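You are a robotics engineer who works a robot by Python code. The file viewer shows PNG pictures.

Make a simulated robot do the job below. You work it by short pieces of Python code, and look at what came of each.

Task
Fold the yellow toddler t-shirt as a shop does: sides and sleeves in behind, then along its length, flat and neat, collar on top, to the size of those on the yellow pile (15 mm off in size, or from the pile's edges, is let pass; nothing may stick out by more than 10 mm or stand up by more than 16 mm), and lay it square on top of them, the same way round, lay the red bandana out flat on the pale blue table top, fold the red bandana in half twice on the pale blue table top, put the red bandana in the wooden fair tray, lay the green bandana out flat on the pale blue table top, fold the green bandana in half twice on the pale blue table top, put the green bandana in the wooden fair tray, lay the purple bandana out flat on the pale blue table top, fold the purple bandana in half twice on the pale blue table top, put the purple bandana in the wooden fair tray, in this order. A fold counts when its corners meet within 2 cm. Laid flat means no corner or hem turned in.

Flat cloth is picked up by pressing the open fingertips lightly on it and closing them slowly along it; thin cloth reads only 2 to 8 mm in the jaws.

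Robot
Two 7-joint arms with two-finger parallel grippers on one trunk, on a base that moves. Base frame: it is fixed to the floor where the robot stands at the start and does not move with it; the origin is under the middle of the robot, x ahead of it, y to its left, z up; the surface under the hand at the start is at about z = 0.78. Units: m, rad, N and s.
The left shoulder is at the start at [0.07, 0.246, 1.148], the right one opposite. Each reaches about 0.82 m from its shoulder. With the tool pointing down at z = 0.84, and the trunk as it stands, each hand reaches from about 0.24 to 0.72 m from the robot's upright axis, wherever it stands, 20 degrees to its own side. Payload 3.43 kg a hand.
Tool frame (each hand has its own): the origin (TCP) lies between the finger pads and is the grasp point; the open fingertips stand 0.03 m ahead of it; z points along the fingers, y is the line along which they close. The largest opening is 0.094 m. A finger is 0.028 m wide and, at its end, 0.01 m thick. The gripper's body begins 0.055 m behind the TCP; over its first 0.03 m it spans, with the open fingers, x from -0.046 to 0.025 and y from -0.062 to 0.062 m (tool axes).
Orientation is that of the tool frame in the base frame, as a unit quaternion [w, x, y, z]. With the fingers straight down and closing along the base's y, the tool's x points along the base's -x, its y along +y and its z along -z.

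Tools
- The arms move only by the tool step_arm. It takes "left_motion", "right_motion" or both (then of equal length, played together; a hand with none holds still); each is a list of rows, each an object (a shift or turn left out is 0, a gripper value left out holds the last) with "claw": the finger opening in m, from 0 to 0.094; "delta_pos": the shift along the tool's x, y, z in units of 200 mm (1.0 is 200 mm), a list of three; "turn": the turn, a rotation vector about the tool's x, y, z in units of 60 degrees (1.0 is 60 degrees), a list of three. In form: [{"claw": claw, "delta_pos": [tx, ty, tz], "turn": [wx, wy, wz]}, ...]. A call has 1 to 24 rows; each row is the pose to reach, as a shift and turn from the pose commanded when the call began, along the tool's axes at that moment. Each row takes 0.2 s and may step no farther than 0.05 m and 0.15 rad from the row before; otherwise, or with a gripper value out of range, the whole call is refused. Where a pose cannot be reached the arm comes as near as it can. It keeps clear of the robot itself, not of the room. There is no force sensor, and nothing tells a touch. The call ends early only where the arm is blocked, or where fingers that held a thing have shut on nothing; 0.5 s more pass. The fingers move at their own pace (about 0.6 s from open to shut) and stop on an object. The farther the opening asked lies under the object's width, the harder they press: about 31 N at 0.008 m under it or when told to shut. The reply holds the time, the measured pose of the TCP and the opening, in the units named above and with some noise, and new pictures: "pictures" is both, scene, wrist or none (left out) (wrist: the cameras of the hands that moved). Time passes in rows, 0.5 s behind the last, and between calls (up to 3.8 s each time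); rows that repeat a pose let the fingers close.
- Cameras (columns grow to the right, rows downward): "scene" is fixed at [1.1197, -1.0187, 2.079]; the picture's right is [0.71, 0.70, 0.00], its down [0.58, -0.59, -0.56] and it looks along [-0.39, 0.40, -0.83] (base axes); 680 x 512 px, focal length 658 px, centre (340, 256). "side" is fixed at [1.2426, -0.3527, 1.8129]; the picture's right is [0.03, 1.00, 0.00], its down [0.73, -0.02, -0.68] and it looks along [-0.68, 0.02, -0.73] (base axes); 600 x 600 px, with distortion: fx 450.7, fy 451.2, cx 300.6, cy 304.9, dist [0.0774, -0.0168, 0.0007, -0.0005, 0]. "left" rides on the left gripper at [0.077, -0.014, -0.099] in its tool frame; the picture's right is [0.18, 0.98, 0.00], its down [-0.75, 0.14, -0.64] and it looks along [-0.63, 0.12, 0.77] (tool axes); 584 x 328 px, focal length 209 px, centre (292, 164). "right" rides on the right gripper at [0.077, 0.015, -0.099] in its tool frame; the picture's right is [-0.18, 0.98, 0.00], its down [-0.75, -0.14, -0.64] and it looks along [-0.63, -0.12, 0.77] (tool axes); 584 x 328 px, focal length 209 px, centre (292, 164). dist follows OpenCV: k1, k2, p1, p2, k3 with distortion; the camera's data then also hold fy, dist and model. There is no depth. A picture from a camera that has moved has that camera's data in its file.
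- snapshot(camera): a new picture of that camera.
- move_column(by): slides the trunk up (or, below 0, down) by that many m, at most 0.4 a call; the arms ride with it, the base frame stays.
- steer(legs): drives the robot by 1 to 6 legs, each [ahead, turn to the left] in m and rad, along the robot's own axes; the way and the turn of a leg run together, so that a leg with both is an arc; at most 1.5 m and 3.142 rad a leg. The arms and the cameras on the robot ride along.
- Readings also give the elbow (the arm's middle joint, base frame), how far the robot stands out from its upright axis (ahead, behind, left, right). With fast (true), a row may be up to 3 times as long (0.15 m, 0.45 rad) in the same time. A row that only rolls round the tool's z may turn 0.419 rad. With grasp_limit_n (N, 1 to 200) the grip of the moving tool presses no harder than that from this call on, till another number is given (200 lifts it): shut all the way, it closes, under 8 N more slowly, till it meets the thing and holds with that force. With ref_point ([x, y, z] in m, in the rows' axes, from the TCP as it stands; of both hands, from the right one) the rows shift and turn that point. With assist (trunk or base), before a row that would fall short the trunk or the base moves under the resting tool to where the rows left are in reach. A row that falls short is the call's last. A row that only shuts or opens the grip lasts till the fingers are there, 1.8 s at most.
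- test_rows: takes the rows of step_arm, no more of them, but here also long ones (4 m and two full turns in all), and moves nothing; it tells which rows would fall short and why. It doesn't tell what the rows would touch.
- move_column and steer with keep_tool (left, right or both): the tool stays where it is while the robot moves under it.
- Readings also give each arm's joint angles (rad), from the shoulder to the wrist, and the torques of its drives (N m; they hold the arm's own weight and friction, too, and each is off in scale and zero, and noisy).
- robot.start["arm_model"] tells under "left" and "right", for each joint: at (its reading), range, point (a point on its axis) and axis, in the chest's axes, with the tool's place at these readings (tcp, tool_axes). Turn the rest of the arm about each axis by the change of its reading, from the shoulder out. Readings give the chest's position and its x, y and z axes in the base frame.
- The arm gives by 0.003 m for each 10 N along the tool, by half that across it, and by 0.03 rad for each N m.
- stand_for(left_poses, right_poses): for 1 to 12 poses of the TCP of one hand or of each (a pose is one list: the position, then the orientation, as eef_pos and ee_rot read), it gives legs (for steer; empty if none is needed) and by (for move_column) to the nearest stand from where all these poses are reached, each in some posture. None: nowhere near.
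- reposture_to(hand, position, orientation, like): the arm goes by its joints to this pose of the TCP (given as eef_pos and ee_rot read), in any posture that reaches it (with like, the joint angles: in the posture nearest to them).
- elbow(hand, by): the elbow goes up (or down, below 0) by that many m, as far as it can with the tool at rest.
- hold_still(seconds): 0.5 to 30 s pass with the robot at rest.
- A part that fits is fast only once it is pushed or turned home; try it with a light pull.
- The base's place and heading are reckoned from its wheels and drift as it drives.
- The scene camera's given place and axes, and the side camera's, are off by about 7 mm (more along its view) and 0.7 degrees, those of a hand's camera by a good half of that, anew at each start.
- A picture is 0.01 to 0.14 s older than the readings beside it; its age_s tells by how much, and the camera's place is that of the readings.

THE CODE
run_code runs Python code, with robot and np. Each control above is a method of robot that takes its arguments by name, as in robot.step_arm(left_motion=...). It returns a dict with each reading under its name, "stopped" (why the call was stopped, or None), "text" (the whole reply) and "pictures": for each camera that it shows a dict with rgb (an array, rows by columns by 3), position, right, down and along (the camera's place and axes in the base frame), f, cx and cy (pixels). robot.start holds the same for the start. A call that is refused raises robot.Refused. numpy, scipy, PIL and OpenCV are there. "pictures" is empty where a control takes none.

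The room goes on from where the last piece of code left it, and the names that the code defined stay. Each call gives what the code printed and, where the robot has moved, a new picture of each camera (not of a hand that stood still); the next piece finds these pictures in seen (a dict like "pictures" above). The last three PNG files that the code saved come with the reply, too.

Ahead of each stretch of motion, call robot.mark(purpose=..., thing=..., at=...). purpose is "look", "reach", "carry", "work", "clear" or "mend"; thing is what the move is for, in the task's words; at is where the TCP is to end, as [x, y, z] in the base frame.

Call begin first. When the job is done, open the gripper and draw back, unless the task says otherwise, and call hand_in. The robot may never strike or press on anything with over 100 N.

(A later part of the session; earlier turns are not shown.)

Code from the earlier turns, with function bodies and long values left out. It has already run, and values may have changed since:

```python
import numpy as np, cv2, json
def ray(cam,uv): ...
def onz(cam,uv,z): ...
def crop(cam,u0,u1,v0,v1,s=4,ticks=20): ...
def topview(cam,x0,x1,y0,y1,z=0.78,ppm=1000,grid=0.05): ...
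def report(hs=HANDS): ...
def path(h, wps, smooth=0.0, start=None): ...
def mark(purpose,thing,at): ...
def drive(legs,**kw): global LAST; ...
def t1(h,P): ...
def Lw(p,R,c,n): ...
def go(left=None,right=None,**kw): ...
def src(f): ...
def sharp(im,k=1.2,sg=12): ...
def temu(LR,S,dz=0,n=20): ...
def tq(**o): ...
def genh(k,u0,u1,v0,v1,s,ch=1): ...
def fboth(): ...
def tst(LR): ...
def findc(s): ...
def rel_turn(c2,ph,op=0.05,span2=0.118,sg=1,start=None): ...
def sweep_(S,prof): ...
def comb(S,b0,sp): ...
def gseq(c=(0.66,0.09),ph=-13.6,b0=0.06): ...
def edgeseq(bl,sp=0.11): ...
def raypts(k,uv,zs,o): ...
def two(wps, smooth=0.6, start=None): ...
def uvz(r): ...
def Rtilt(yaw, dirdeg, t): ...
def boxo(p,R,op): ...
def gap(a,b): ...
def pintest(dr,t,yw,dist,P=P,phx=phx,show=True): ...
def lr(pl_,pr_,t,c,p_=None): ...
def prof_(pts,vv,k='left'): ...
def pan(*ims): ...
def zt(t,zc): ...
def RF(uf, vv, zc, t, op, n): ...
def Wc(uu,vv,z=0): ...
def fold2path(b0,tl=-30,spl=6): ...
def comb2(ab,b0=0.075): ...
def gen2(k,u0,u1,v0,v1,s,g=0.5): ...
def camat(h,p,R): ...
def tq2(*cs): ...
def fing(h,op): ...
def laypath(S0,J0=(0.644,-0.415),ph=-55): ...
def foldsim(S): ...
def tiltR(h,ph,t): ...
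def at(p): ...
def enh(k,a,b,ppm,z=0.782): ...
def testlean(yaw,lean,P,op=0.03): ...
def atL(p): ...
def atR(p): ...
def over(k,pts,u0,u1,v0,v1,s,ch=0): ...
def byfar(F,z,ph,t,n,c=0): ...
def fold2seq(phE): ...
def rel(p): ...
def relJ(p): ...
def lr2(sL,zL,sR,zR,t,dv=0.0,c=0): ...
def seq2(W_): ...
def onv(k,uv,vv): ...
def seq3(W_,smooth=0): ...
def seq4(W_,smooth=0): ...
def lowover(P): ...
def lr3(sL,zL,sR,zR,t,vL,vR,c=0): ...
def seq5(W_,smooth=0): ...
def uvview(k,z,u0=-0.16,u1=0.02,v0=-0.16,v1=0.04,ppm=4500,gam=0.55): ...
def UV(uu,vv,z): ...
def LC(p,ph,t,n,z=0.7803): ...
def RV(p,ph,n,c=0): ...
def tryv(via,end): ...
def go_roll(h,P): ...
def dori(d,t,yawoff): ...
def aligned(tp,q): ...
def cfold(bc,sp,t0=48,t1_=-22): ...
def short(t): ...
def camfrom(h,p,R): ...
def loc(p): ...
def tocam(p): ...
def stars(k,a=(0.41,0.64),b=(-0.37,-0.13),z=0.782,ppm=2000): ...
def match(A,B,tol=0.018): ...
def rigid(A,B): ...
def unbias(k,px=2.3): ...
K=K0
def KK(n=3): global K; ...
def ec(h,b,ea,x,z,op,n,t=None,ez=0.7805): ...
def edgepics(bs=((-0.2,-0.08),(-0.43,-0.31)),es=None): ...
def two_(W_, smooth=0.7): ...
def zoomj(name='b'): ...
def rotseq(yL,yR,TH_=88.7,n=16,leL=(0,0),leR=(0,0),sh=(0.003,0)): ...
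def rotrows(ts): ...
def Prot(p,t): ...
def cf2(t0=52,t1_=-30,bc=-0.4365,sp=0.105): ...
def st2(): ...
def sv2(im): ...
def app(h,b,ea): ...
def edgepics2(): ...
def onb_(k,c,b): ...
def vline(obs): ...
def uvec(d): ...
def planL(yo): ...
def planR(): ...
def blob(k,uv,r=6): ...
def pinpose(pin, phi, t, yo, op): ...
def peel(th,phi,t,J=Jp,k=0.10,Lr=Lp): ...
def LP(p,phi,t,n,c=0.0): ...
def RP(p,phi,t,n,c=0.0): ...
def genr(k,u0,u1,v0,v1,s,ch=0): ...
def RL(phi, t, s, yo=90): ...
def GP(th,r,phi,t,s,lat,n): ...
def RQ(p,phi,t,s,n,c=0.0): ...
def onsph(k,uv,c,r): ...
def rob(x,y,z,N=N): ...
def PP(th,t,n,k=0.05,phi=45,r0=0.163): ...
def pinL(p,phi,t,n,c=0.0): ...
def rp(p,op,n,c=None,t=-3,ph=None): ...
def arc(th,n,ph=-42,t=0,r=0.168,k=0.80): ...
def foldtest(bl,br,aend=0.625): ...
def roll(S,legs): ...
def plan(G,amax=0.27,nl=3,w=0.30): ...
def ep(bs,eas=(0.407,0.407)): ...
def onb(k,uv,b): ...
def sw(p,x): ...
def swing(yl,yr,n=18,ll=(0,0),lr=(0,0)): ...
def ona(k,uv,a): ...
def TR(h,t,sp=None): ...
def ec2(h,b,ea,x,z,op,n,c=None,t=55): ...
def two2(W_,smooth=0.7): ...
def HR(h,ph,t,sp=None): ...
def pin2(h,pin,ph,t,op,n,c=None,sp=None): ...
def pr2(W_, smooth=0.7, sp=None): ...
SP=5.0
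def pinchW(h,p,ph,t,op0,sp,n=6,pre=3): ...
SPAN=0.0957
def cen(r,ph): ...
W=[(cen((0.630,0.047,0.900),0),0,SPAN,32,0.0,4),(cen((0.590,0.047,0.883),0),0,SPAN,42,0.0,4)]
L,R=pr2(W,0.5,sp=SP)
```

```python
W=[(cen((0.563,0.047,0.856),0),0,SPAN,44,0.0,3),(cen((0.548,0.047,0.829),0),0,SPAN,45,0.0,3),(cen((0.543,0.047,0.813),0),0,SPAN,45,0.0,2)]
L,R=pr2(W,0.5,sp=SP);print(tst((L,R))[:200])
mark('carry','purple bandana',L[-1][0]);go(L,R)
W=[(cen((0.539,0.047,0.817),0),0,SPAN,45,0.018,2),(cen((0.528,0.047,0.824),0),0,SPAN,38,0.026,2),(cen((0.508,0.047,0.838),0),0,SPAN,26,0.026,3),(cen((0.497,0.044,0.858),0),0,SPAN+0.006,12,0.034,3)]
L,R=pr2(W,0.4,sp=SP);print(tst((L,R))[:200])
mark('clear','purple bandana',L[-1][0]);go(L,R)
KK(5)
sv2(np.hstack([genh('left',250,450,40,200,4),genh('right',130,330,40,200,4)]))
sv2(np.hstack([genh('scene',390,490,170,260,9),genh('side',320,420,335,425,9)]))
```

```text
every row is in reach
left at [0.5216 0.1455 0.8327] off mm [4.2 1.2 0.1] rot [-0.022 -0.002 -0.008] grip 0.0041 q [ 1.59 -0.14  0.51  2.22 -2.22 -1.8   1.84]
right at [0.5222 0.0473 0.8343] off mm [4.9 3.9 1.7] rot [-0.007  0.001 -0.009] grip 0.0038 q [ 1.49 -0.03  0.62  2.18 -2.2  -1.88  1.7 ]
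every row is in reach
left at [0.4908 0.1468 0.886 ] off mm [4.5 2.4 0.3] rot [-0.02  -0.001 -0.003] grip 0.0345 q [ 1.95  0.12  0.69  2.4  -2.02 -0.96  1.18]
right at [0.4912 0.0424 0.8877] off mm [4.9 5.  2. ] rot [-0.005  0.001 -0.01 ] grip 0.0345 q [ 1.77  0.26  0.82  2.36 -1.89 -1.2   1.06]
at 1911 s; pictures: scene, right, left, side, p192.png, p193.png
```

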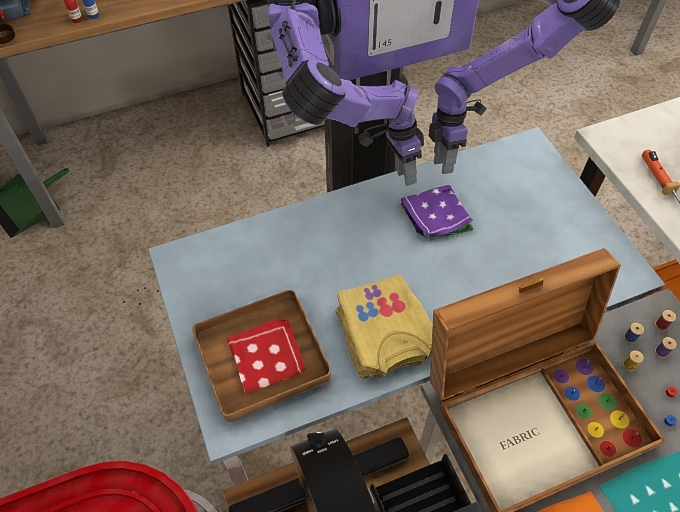

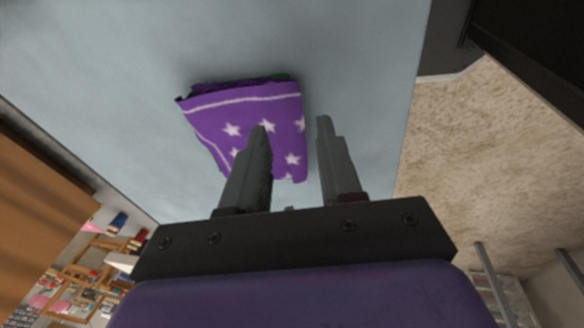

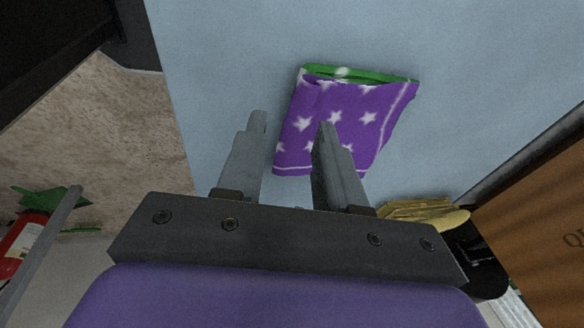

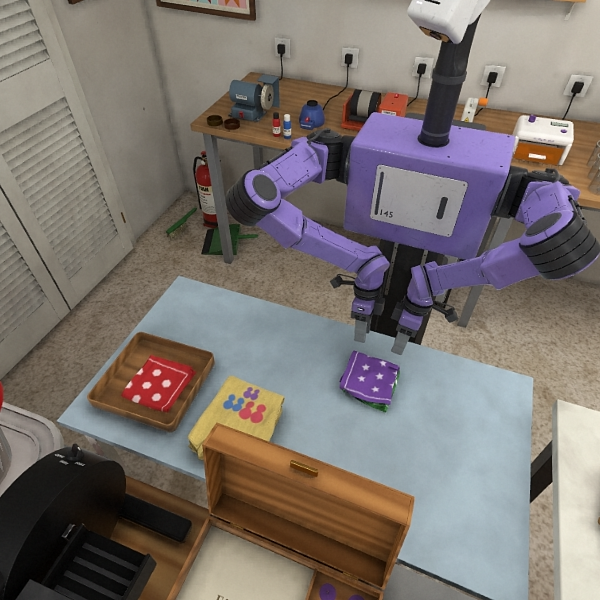

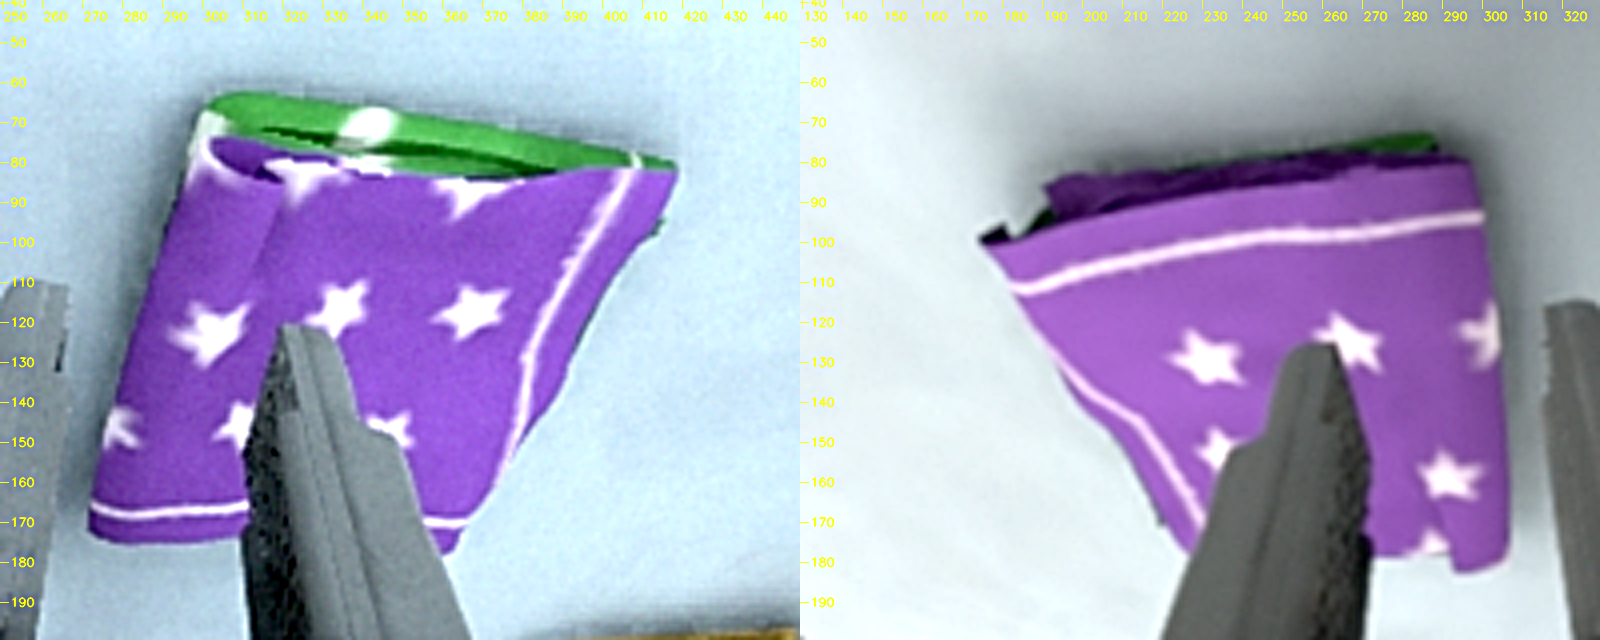

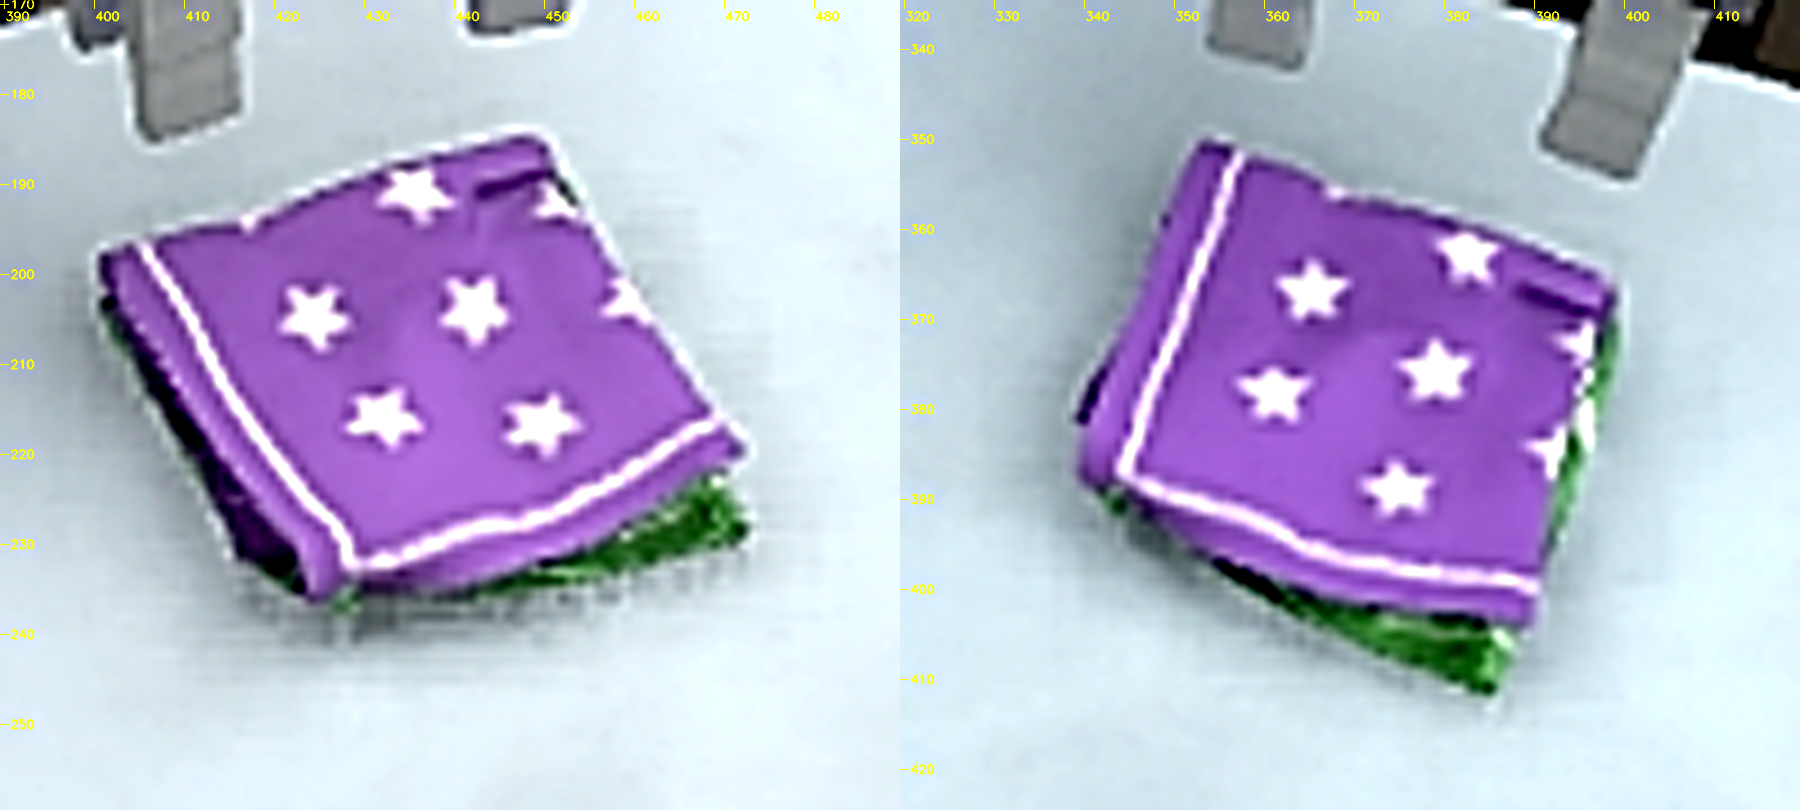

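```python
Rv=HR('right',15,0,24)
R=path('right',[Lw(np.array([0.56,-0.01,0.85]),HR('right',8,5,14),0.034,5),Lw(np.array([0.625,-0.012,0.806]),Rv,0.05,6)],0.7)
print(t1('right',R));mark('look','purple bandana',R[-1][0]);go(None,R)
KK(6);print(K['right']['position'])
sv2(genh('right',180,420,90,215,7))
sv2(cv2.resize(K['right']['rgb'],None,fx=2.2,fy=2.2,interpolation=cv2.INTER_CUBIC))
```

```text
every row is in reach
right at [ 0.6323 -0.0216  0.835 ] off mm [4.1 2.2 1.6] rot [-0.003 -0.    -0.014] grip 0.0505 q [ 1.64  0.65  0.79  1.82 -1.09 -0.64 -0.81]
[ 0.64460833 -0.13388371  0.89506297]
at 1914 s; pictures: scene, right, side, p194.png, p195.png
```

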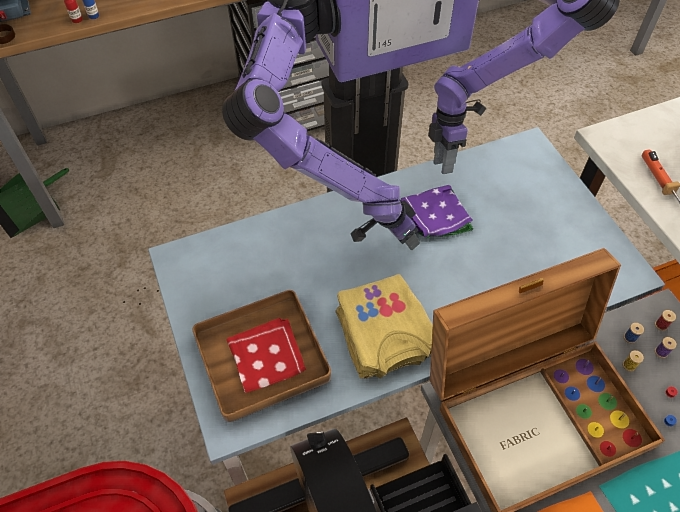

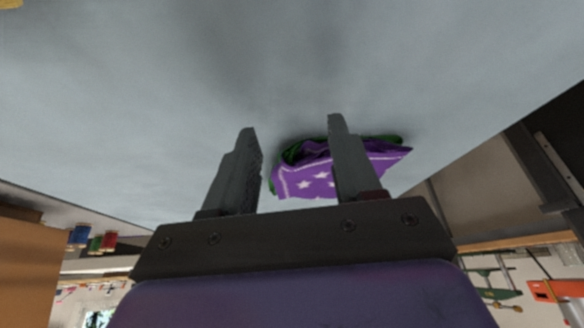

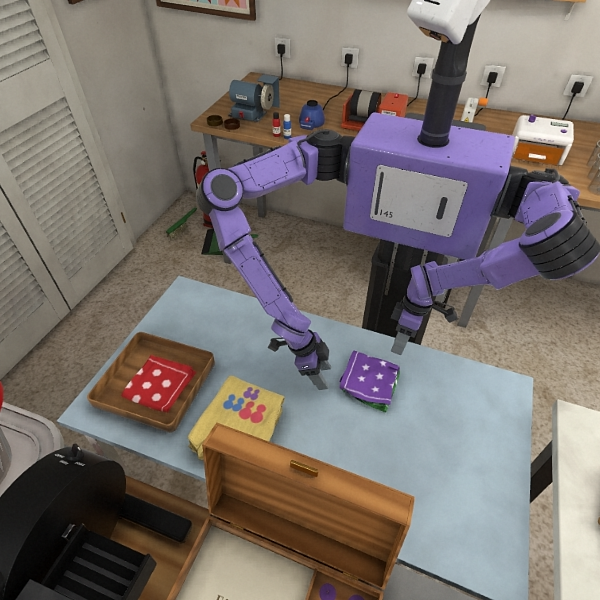

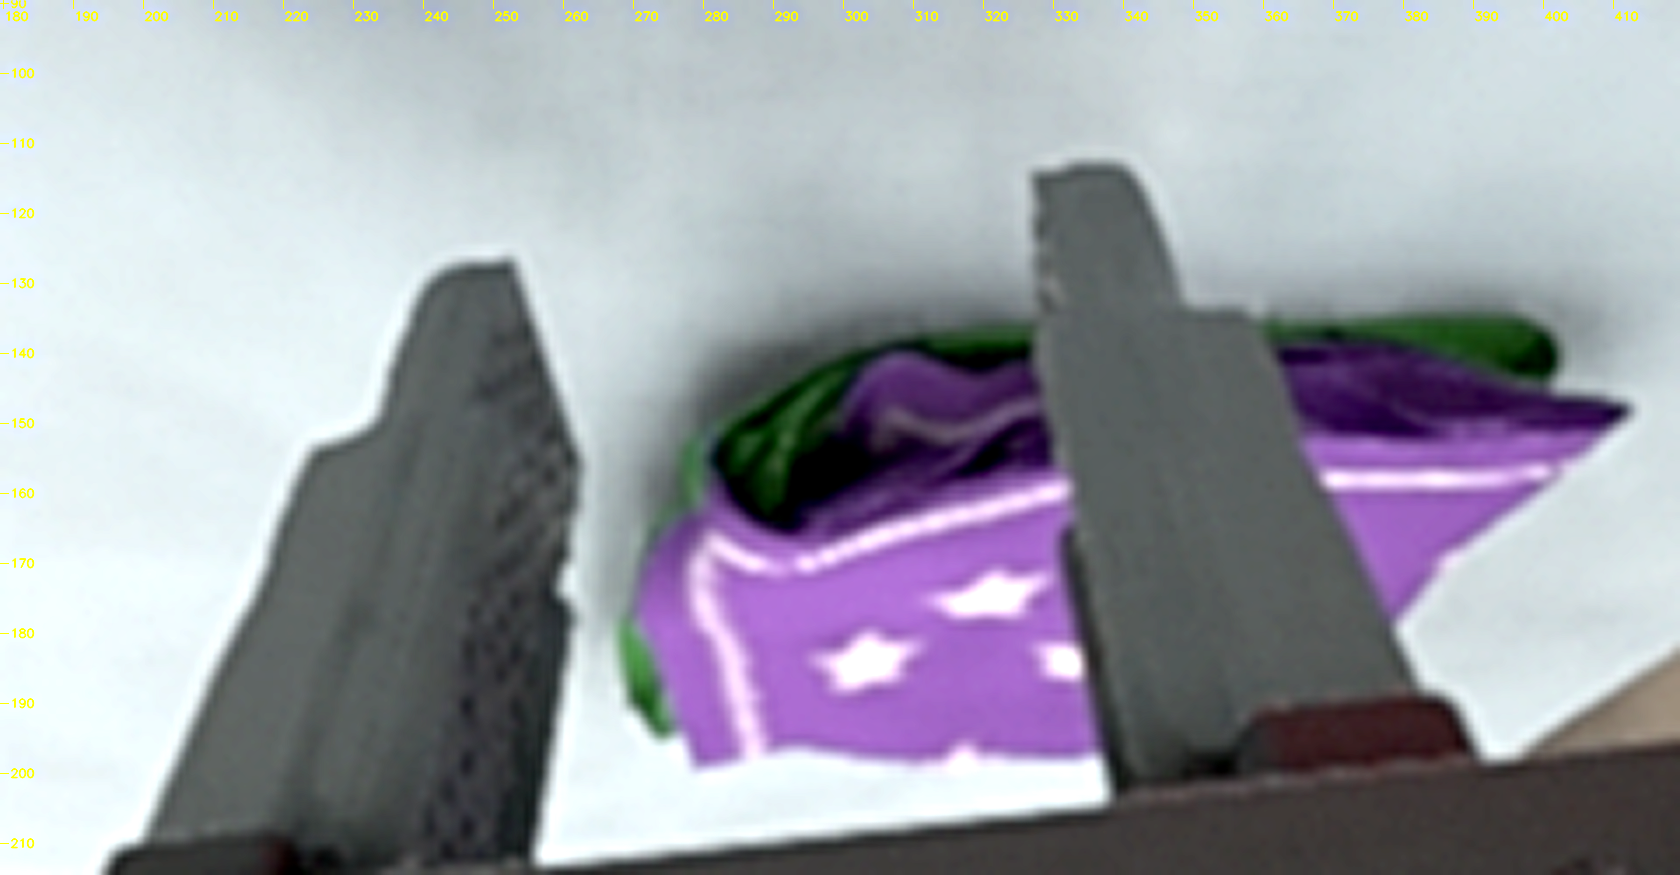

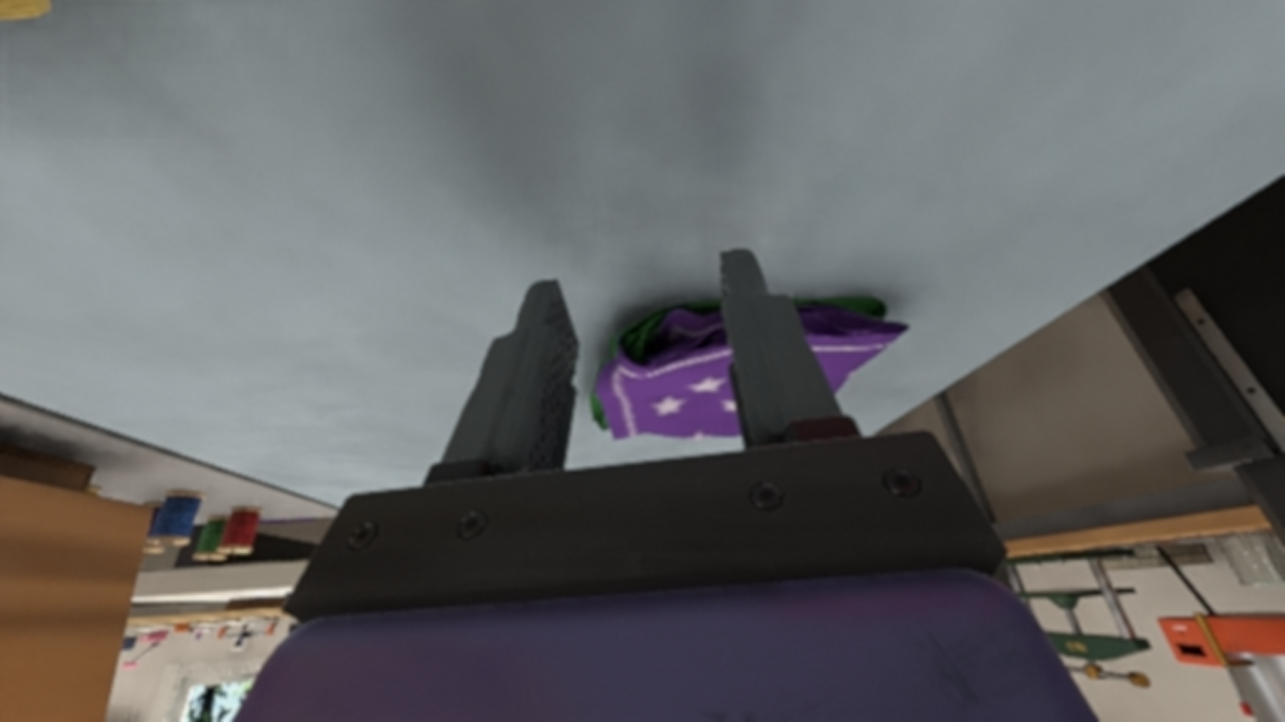

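```python
KK(16)
def bright(k,u0,u1,v0,v1,s,top=70,g=0.6,flip=False):
    c=dict(K[k]);r=c['rgb'].astype(float);c['rgb']=(np.clip(r/top,0,1)**g*255).astype(np.uint8);im=sharp(crop(c,u0,u1,v0,v1,s,10),0.6,s);return im
sv2(bright('right',262,335,125,180,20,70))
sv2(np.hstack([bright('scene',405,445,212,245,22,110),bright('side',330,360,370,403,22,110)]))
```

```text
at 1914 s; pictures: p196.png, p197.png
```

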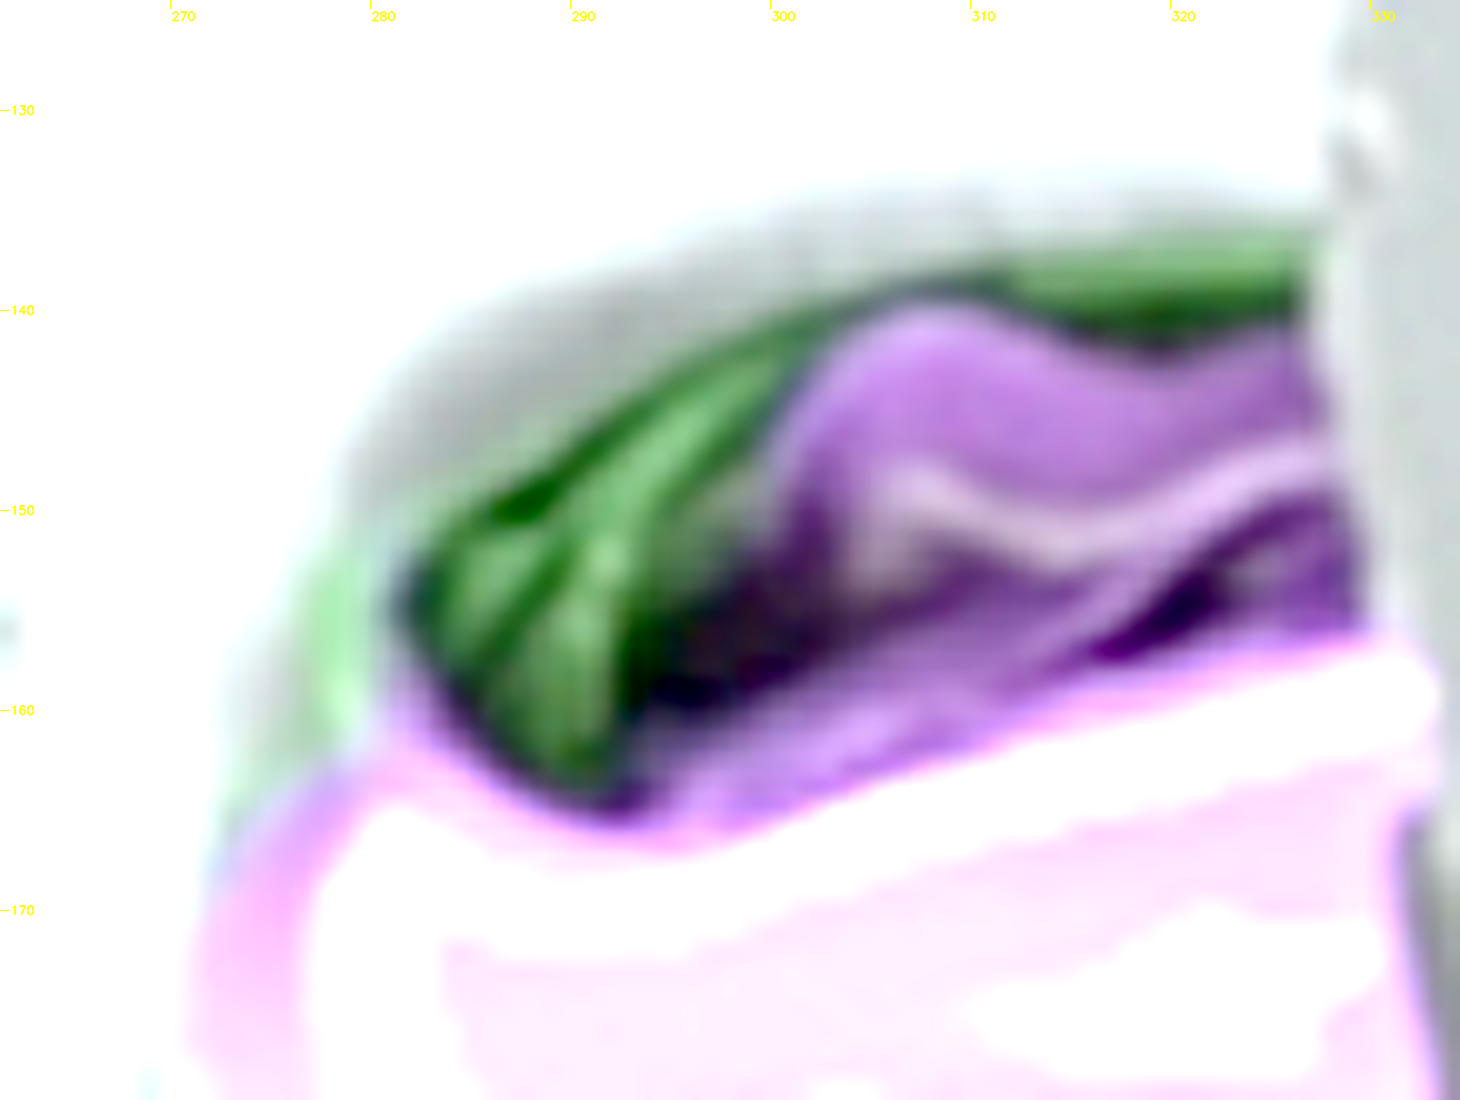

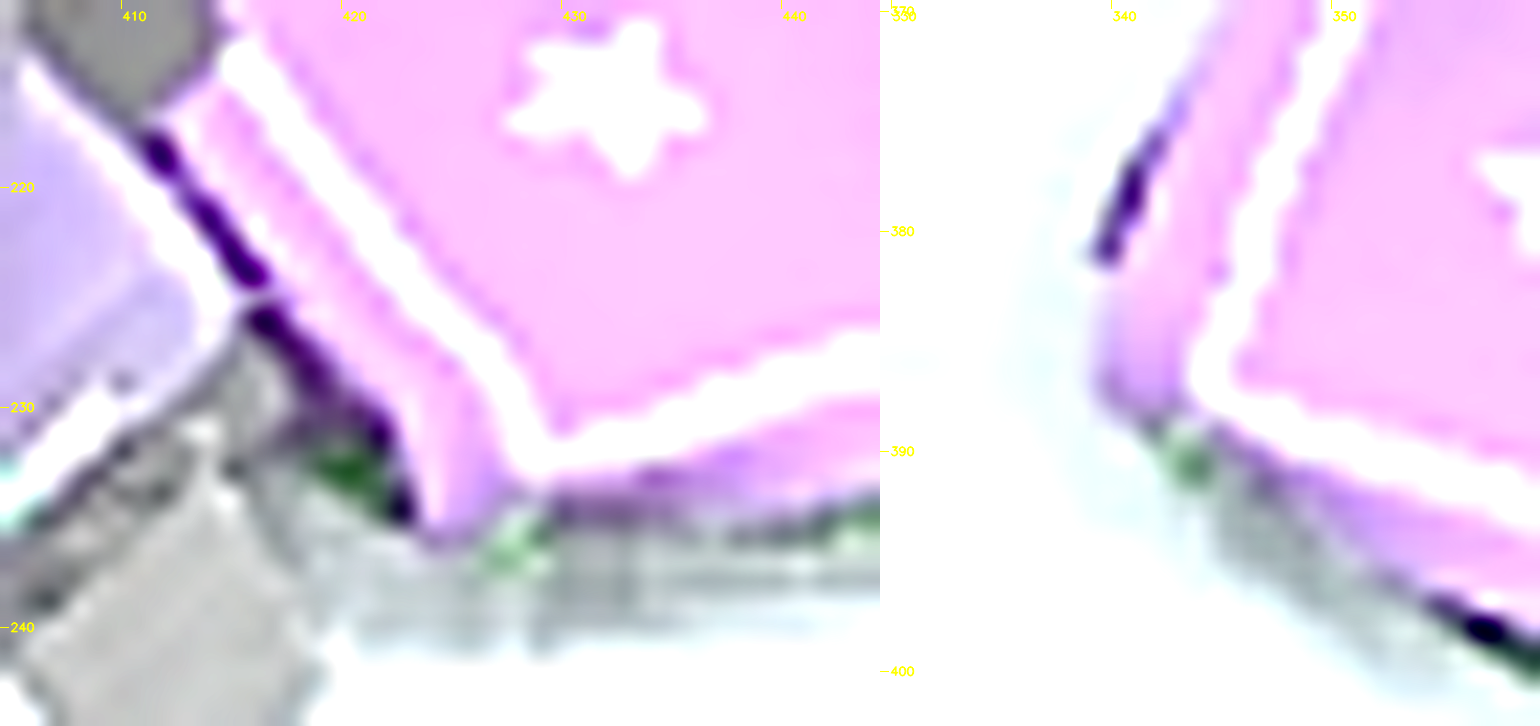

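```python
A,r=tq(right=(303,141.5),scene=(415.5,231),side=(339.5,381.5));print('layer4 tip',A,r)
B,r=tq(right=(281,154),scene=(424,236),side=(339.5,387.5));print('J tip',B,r,np.linalg.norm(A-B))
print('J white',tq(right=(280,167),scene=(429,232),side=(344.5,386.5)))
print('green tip',tq(right=(278,154),scene=(427.5,236.5),side=(343.5,390.5)))
for uv in[(305,149),(292,163),(291,158),(283,153)]:
    r=ray(K['right'],np.array(uv,float));c=K['right']['position'];print(uv,[np.round(c+r*(b-c[1])/r[1],4) for b in(0.035,0.045)])
print('near R',tq(right=(411,148),scene=(400.5,198),side=(353,350.5)))
```

```text
layer4 tip [0.614  0.0239 0.7914] [1.8, 3.3, 1.8]
J tip [0.6365 0.0323 0.7986] [0.8, 0.2, 0.9] 0.025072893730082257
J white (array([0.636 , 0.0446, 0.8072]), [1.1, 0.8, 0.7])
green tip (array([0.6379, 0.043 , 0.7925]), [0.4, 1.0, 0.8])
(305, 149) [array([0.6126, 0.035 , 0.7924]), array([0.6107, 0.045 , 0.7863])]
(292, 163) [array([0.626 , 0.035 , 0.8071]), array([0.6249, 0.045 , 0.8019])]
(291, 158) [array([0.6266, 0.035 , 0.8019]), array([0.6256, 0.045 , 0.7964])]
(283, 153) [array([0.6338, 0.035 , 0.7964]), array([0.6331, 0.045 , 0.7906])]
near R (array([0.5074, 0.0303, 0.7962]), [1.1, 1.3, 0.4])
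at 1914 s; pictures: none, as the robot has not moved
```

```python
R=path('right',[Lw(np.array([0.575,-0.008,0.803]),HR('right',0,0,30),0.09,5)],0.6)
print(t1('right',R));mark('look','purple bandana',R[-1][0]);go(None,R)
KK(12);print(K['right']['position'])
sv2(bright('right',200,390,110,190,9,90))
```

```text
every row is in reach
right at [ 0.5791 -0.0203  0.831 ] off mm [4.1 2.7 2. ] rot [-0.006 -0.001 -0.01 ] grip 0.0905 q [ 1.72  0.7   0.6   2.05 -1.67 -0.28 -0.22]
[ 0.56222983 -0.13721216  0.87927336]
at 1916 s; pictures: scene, right, side, p198.png
```

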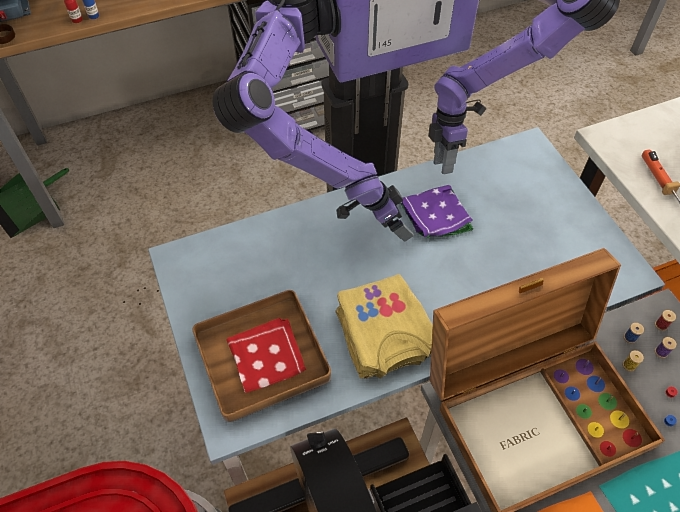

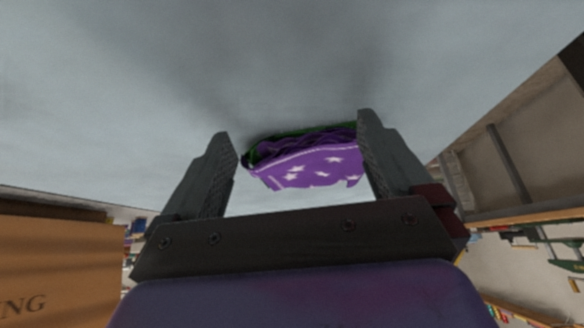

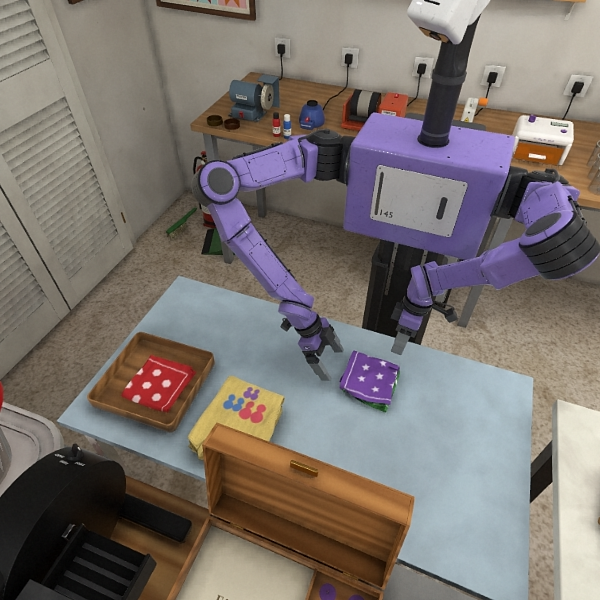

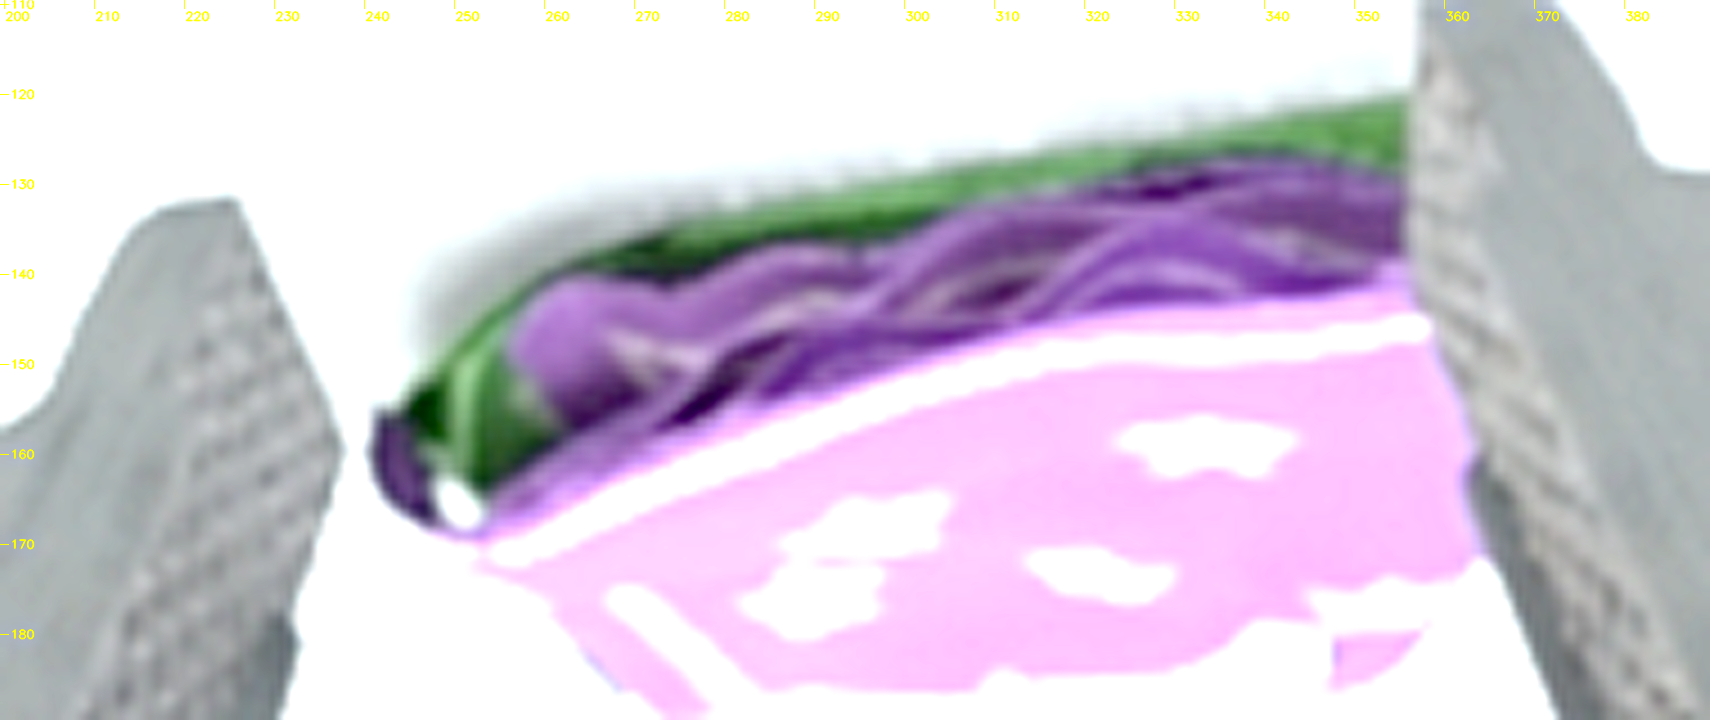

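```python
import time
for f in (KK, sv2, topview, genh, bright, tq, pinchW, pin2, pr2, HR, go, path, mark, temu, plan, drive):
    try:
        print(src(f))
    except Exception as e:
        print(f, e)
```

```text
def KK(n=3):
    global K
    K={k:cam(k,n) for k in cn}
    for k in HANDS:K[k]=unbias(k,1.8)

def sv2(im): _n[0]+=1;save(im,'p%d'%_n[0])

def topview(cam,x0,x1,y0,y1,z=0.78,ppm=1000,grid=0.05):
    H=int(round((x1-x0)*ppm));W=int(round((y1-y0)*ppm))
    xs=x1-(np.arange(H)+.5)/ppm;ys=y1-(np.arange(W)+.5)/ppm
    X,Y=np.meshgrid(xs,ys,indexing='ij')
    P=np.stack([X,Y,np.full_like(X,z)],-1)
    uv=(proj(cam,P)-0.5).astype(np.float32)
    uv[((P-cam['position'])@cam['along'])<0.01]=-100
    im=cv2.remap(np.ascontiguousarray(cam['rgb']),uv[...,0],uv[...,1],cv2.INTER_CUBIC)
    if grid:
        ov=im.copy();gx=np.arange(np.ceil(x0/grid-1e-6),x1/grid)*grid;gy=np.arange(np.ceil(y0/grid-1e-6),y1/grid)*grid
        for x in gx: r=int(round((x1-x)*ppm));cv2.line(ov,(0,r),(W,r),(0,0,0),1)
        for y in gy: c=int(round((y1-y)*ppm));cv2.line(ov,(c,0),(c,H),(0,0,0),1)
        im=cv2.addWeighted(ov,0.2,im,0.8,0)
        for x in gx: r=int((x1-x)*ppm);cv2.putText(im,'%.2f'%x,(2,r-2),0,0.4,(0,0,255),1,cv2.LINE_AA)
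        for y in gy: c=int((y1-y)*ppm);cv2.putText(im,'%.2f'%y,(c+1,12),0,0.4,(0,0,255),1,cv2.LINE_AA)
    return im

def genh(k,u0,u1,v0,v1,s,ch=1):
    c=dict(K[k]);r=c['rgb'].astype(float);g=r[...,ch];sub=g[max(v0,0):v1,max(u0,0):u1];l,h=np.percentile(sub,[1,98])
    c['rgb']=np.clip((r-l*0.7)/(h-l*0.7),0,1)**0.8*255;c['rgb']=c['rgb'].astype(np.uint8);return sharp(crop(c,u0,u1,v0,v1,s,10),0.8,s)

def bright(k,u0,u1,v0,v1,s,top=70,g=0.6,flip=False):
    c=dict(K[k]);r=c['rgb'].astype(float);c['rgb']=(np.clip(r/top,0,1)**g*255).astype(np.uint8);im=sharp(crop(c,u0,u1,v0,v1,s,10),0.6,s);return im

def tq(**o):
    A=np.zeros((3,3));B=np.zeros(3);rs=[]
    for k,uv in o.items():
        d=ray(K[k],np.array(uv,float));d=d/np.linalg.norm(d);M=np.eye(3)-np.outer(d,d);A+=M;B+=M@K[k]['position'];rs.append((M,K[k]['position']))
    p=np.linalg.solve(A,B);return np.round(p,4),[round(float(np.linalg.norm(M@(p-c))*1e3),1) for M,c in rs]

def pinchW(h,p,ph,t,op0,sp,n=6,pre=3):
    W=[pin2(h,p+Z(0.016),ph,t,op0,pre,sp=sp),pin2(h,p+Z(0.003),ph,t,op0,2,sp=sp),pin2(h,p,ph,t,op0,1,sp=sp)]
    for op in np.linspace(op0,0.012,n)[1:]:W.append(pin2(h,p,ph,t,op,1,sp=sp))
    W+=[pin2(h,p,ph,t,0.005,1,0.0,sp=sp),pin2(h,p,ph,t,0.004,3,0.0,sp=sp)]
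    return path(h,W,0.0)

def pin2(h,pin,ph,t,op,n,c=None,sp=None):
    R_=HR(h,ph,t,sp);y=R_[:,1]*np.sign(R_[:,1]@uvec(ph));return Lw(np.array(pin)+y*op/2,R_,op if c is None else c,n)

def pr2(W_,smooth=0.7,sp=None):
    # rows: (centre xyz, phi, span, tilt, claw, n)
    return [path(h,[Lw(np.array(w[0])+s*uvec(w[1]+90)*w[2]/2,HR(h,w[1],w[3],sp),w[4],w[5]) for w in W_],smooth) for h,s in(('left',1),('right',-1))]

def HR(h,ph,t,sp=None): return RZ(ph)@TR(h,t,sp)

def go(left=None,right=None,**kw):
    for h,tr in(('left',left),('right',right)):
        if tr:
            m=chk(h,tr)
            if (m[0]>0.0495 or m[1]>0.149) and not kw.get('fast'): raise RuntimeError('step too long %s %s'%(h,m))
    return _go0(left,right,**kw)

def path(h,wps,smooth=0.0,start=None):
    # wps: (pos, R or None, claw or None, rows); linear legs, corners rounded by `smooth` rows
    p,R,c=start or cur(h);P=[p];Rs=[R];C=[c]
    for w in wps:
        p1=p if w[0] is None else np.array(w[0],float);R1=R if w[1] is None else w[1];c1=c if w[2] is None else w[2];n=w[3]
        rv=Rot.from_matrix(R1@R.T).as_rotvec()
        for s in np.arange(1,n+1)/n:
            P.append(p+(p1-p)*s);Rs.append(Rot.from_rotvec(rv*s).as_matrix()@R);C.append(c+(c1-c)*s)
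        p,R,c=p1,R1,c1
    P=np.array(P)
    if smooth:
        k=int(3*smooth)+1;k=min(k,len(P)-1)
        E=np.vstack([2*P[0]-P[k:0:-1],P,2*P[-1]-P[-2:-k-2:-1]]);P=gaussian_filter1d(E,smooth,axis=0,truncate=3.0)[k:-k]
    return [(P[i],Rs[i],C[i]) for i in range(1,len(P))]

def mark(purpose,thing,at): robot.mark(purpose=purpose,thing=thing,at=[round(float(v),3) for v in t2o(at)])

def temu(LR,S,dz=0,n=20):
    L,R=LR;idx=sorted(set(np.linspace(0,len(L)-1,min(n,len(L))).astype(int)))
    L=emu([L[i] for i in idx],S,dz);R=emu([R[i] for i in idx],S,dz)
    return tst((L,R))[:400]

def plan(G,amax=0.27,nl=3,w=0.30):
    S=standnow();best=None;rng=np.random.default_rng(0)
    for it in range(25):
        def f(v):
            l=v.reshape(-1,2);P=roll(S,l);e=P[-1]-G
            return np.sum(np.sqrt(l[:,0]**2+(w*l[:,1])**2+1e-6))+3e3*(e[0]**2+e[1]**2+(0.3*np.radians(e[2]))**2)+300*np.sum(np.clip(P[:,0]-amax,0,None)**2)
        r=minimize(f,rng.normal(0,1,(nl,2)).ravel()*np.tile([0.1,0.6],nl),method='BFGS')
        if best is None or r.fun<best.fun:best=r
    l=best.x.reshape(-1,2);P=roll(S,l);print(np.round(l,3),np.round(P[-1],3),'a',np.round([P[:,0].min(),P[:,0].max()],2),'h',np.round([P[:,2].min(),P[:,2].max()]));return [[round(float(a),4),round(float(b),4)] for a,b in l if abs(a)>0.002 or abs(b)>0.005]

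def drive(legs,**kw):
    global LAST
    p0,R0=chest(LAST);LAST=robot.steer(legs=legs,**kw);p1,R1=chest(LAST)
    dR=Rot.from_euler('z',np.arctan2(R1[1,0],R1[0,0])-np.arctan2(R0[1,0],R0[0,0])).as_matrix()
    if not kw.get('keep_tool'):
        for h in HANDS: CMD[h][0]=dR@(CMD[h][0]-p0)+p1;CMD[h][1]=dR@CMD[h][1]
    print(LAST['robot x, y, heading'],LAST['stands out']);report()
at 1916 s; pictures: none, as the robot has not moved
```

```python
KK(4)
print({k:(K[k]['position'].round(3),K[k]['rgb'].shape) for k in K})
sv2(np.hstack([topview(K['side'],0.45,0.95,-0.58,0.25,0.79,900,0.05),topview(K['scene'],0.45,0.95,-0.58,0.25,0.79,900,0.05)]))
sv2(bright('right',130,430,20,260,4,top=150))
sv2(bright('left',130,500,0,260,3,top=150))
report()
```

```text
{'scene': (array([ 1.433, -0.501,  2.083]), (512, 680, 3)), 'side': (array([1.273, 0.166, 1.81 ]), (600, 600, 3)), 'left': (array([0.459, 0.233, 0.971]), (328, 584, 3)), 'right': (array([ 0.562, -0.137,  0.879]), (328, 584, 3))}
left at [0.4907 0.1464 0.8858] off mm [4.4 2.1 0.1] rot [-0.018 -0.002 -0.003] grip 0.0345 q [ 1.96  0.12  0.69  2.4  -2.02 -0.96  1.18]
right at [ 0.5791 -0.0203  0.831 ] off mm [4.1 2.7 2. ] rot [-0.006 -0.001 -0.01 ] grip 0.0905 q [ 1.72  0.7   0.6   2.05 -1.67 -0.28 -0.22]
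at 1916 s; pictures: p199.png, p200.png, p201.png
```

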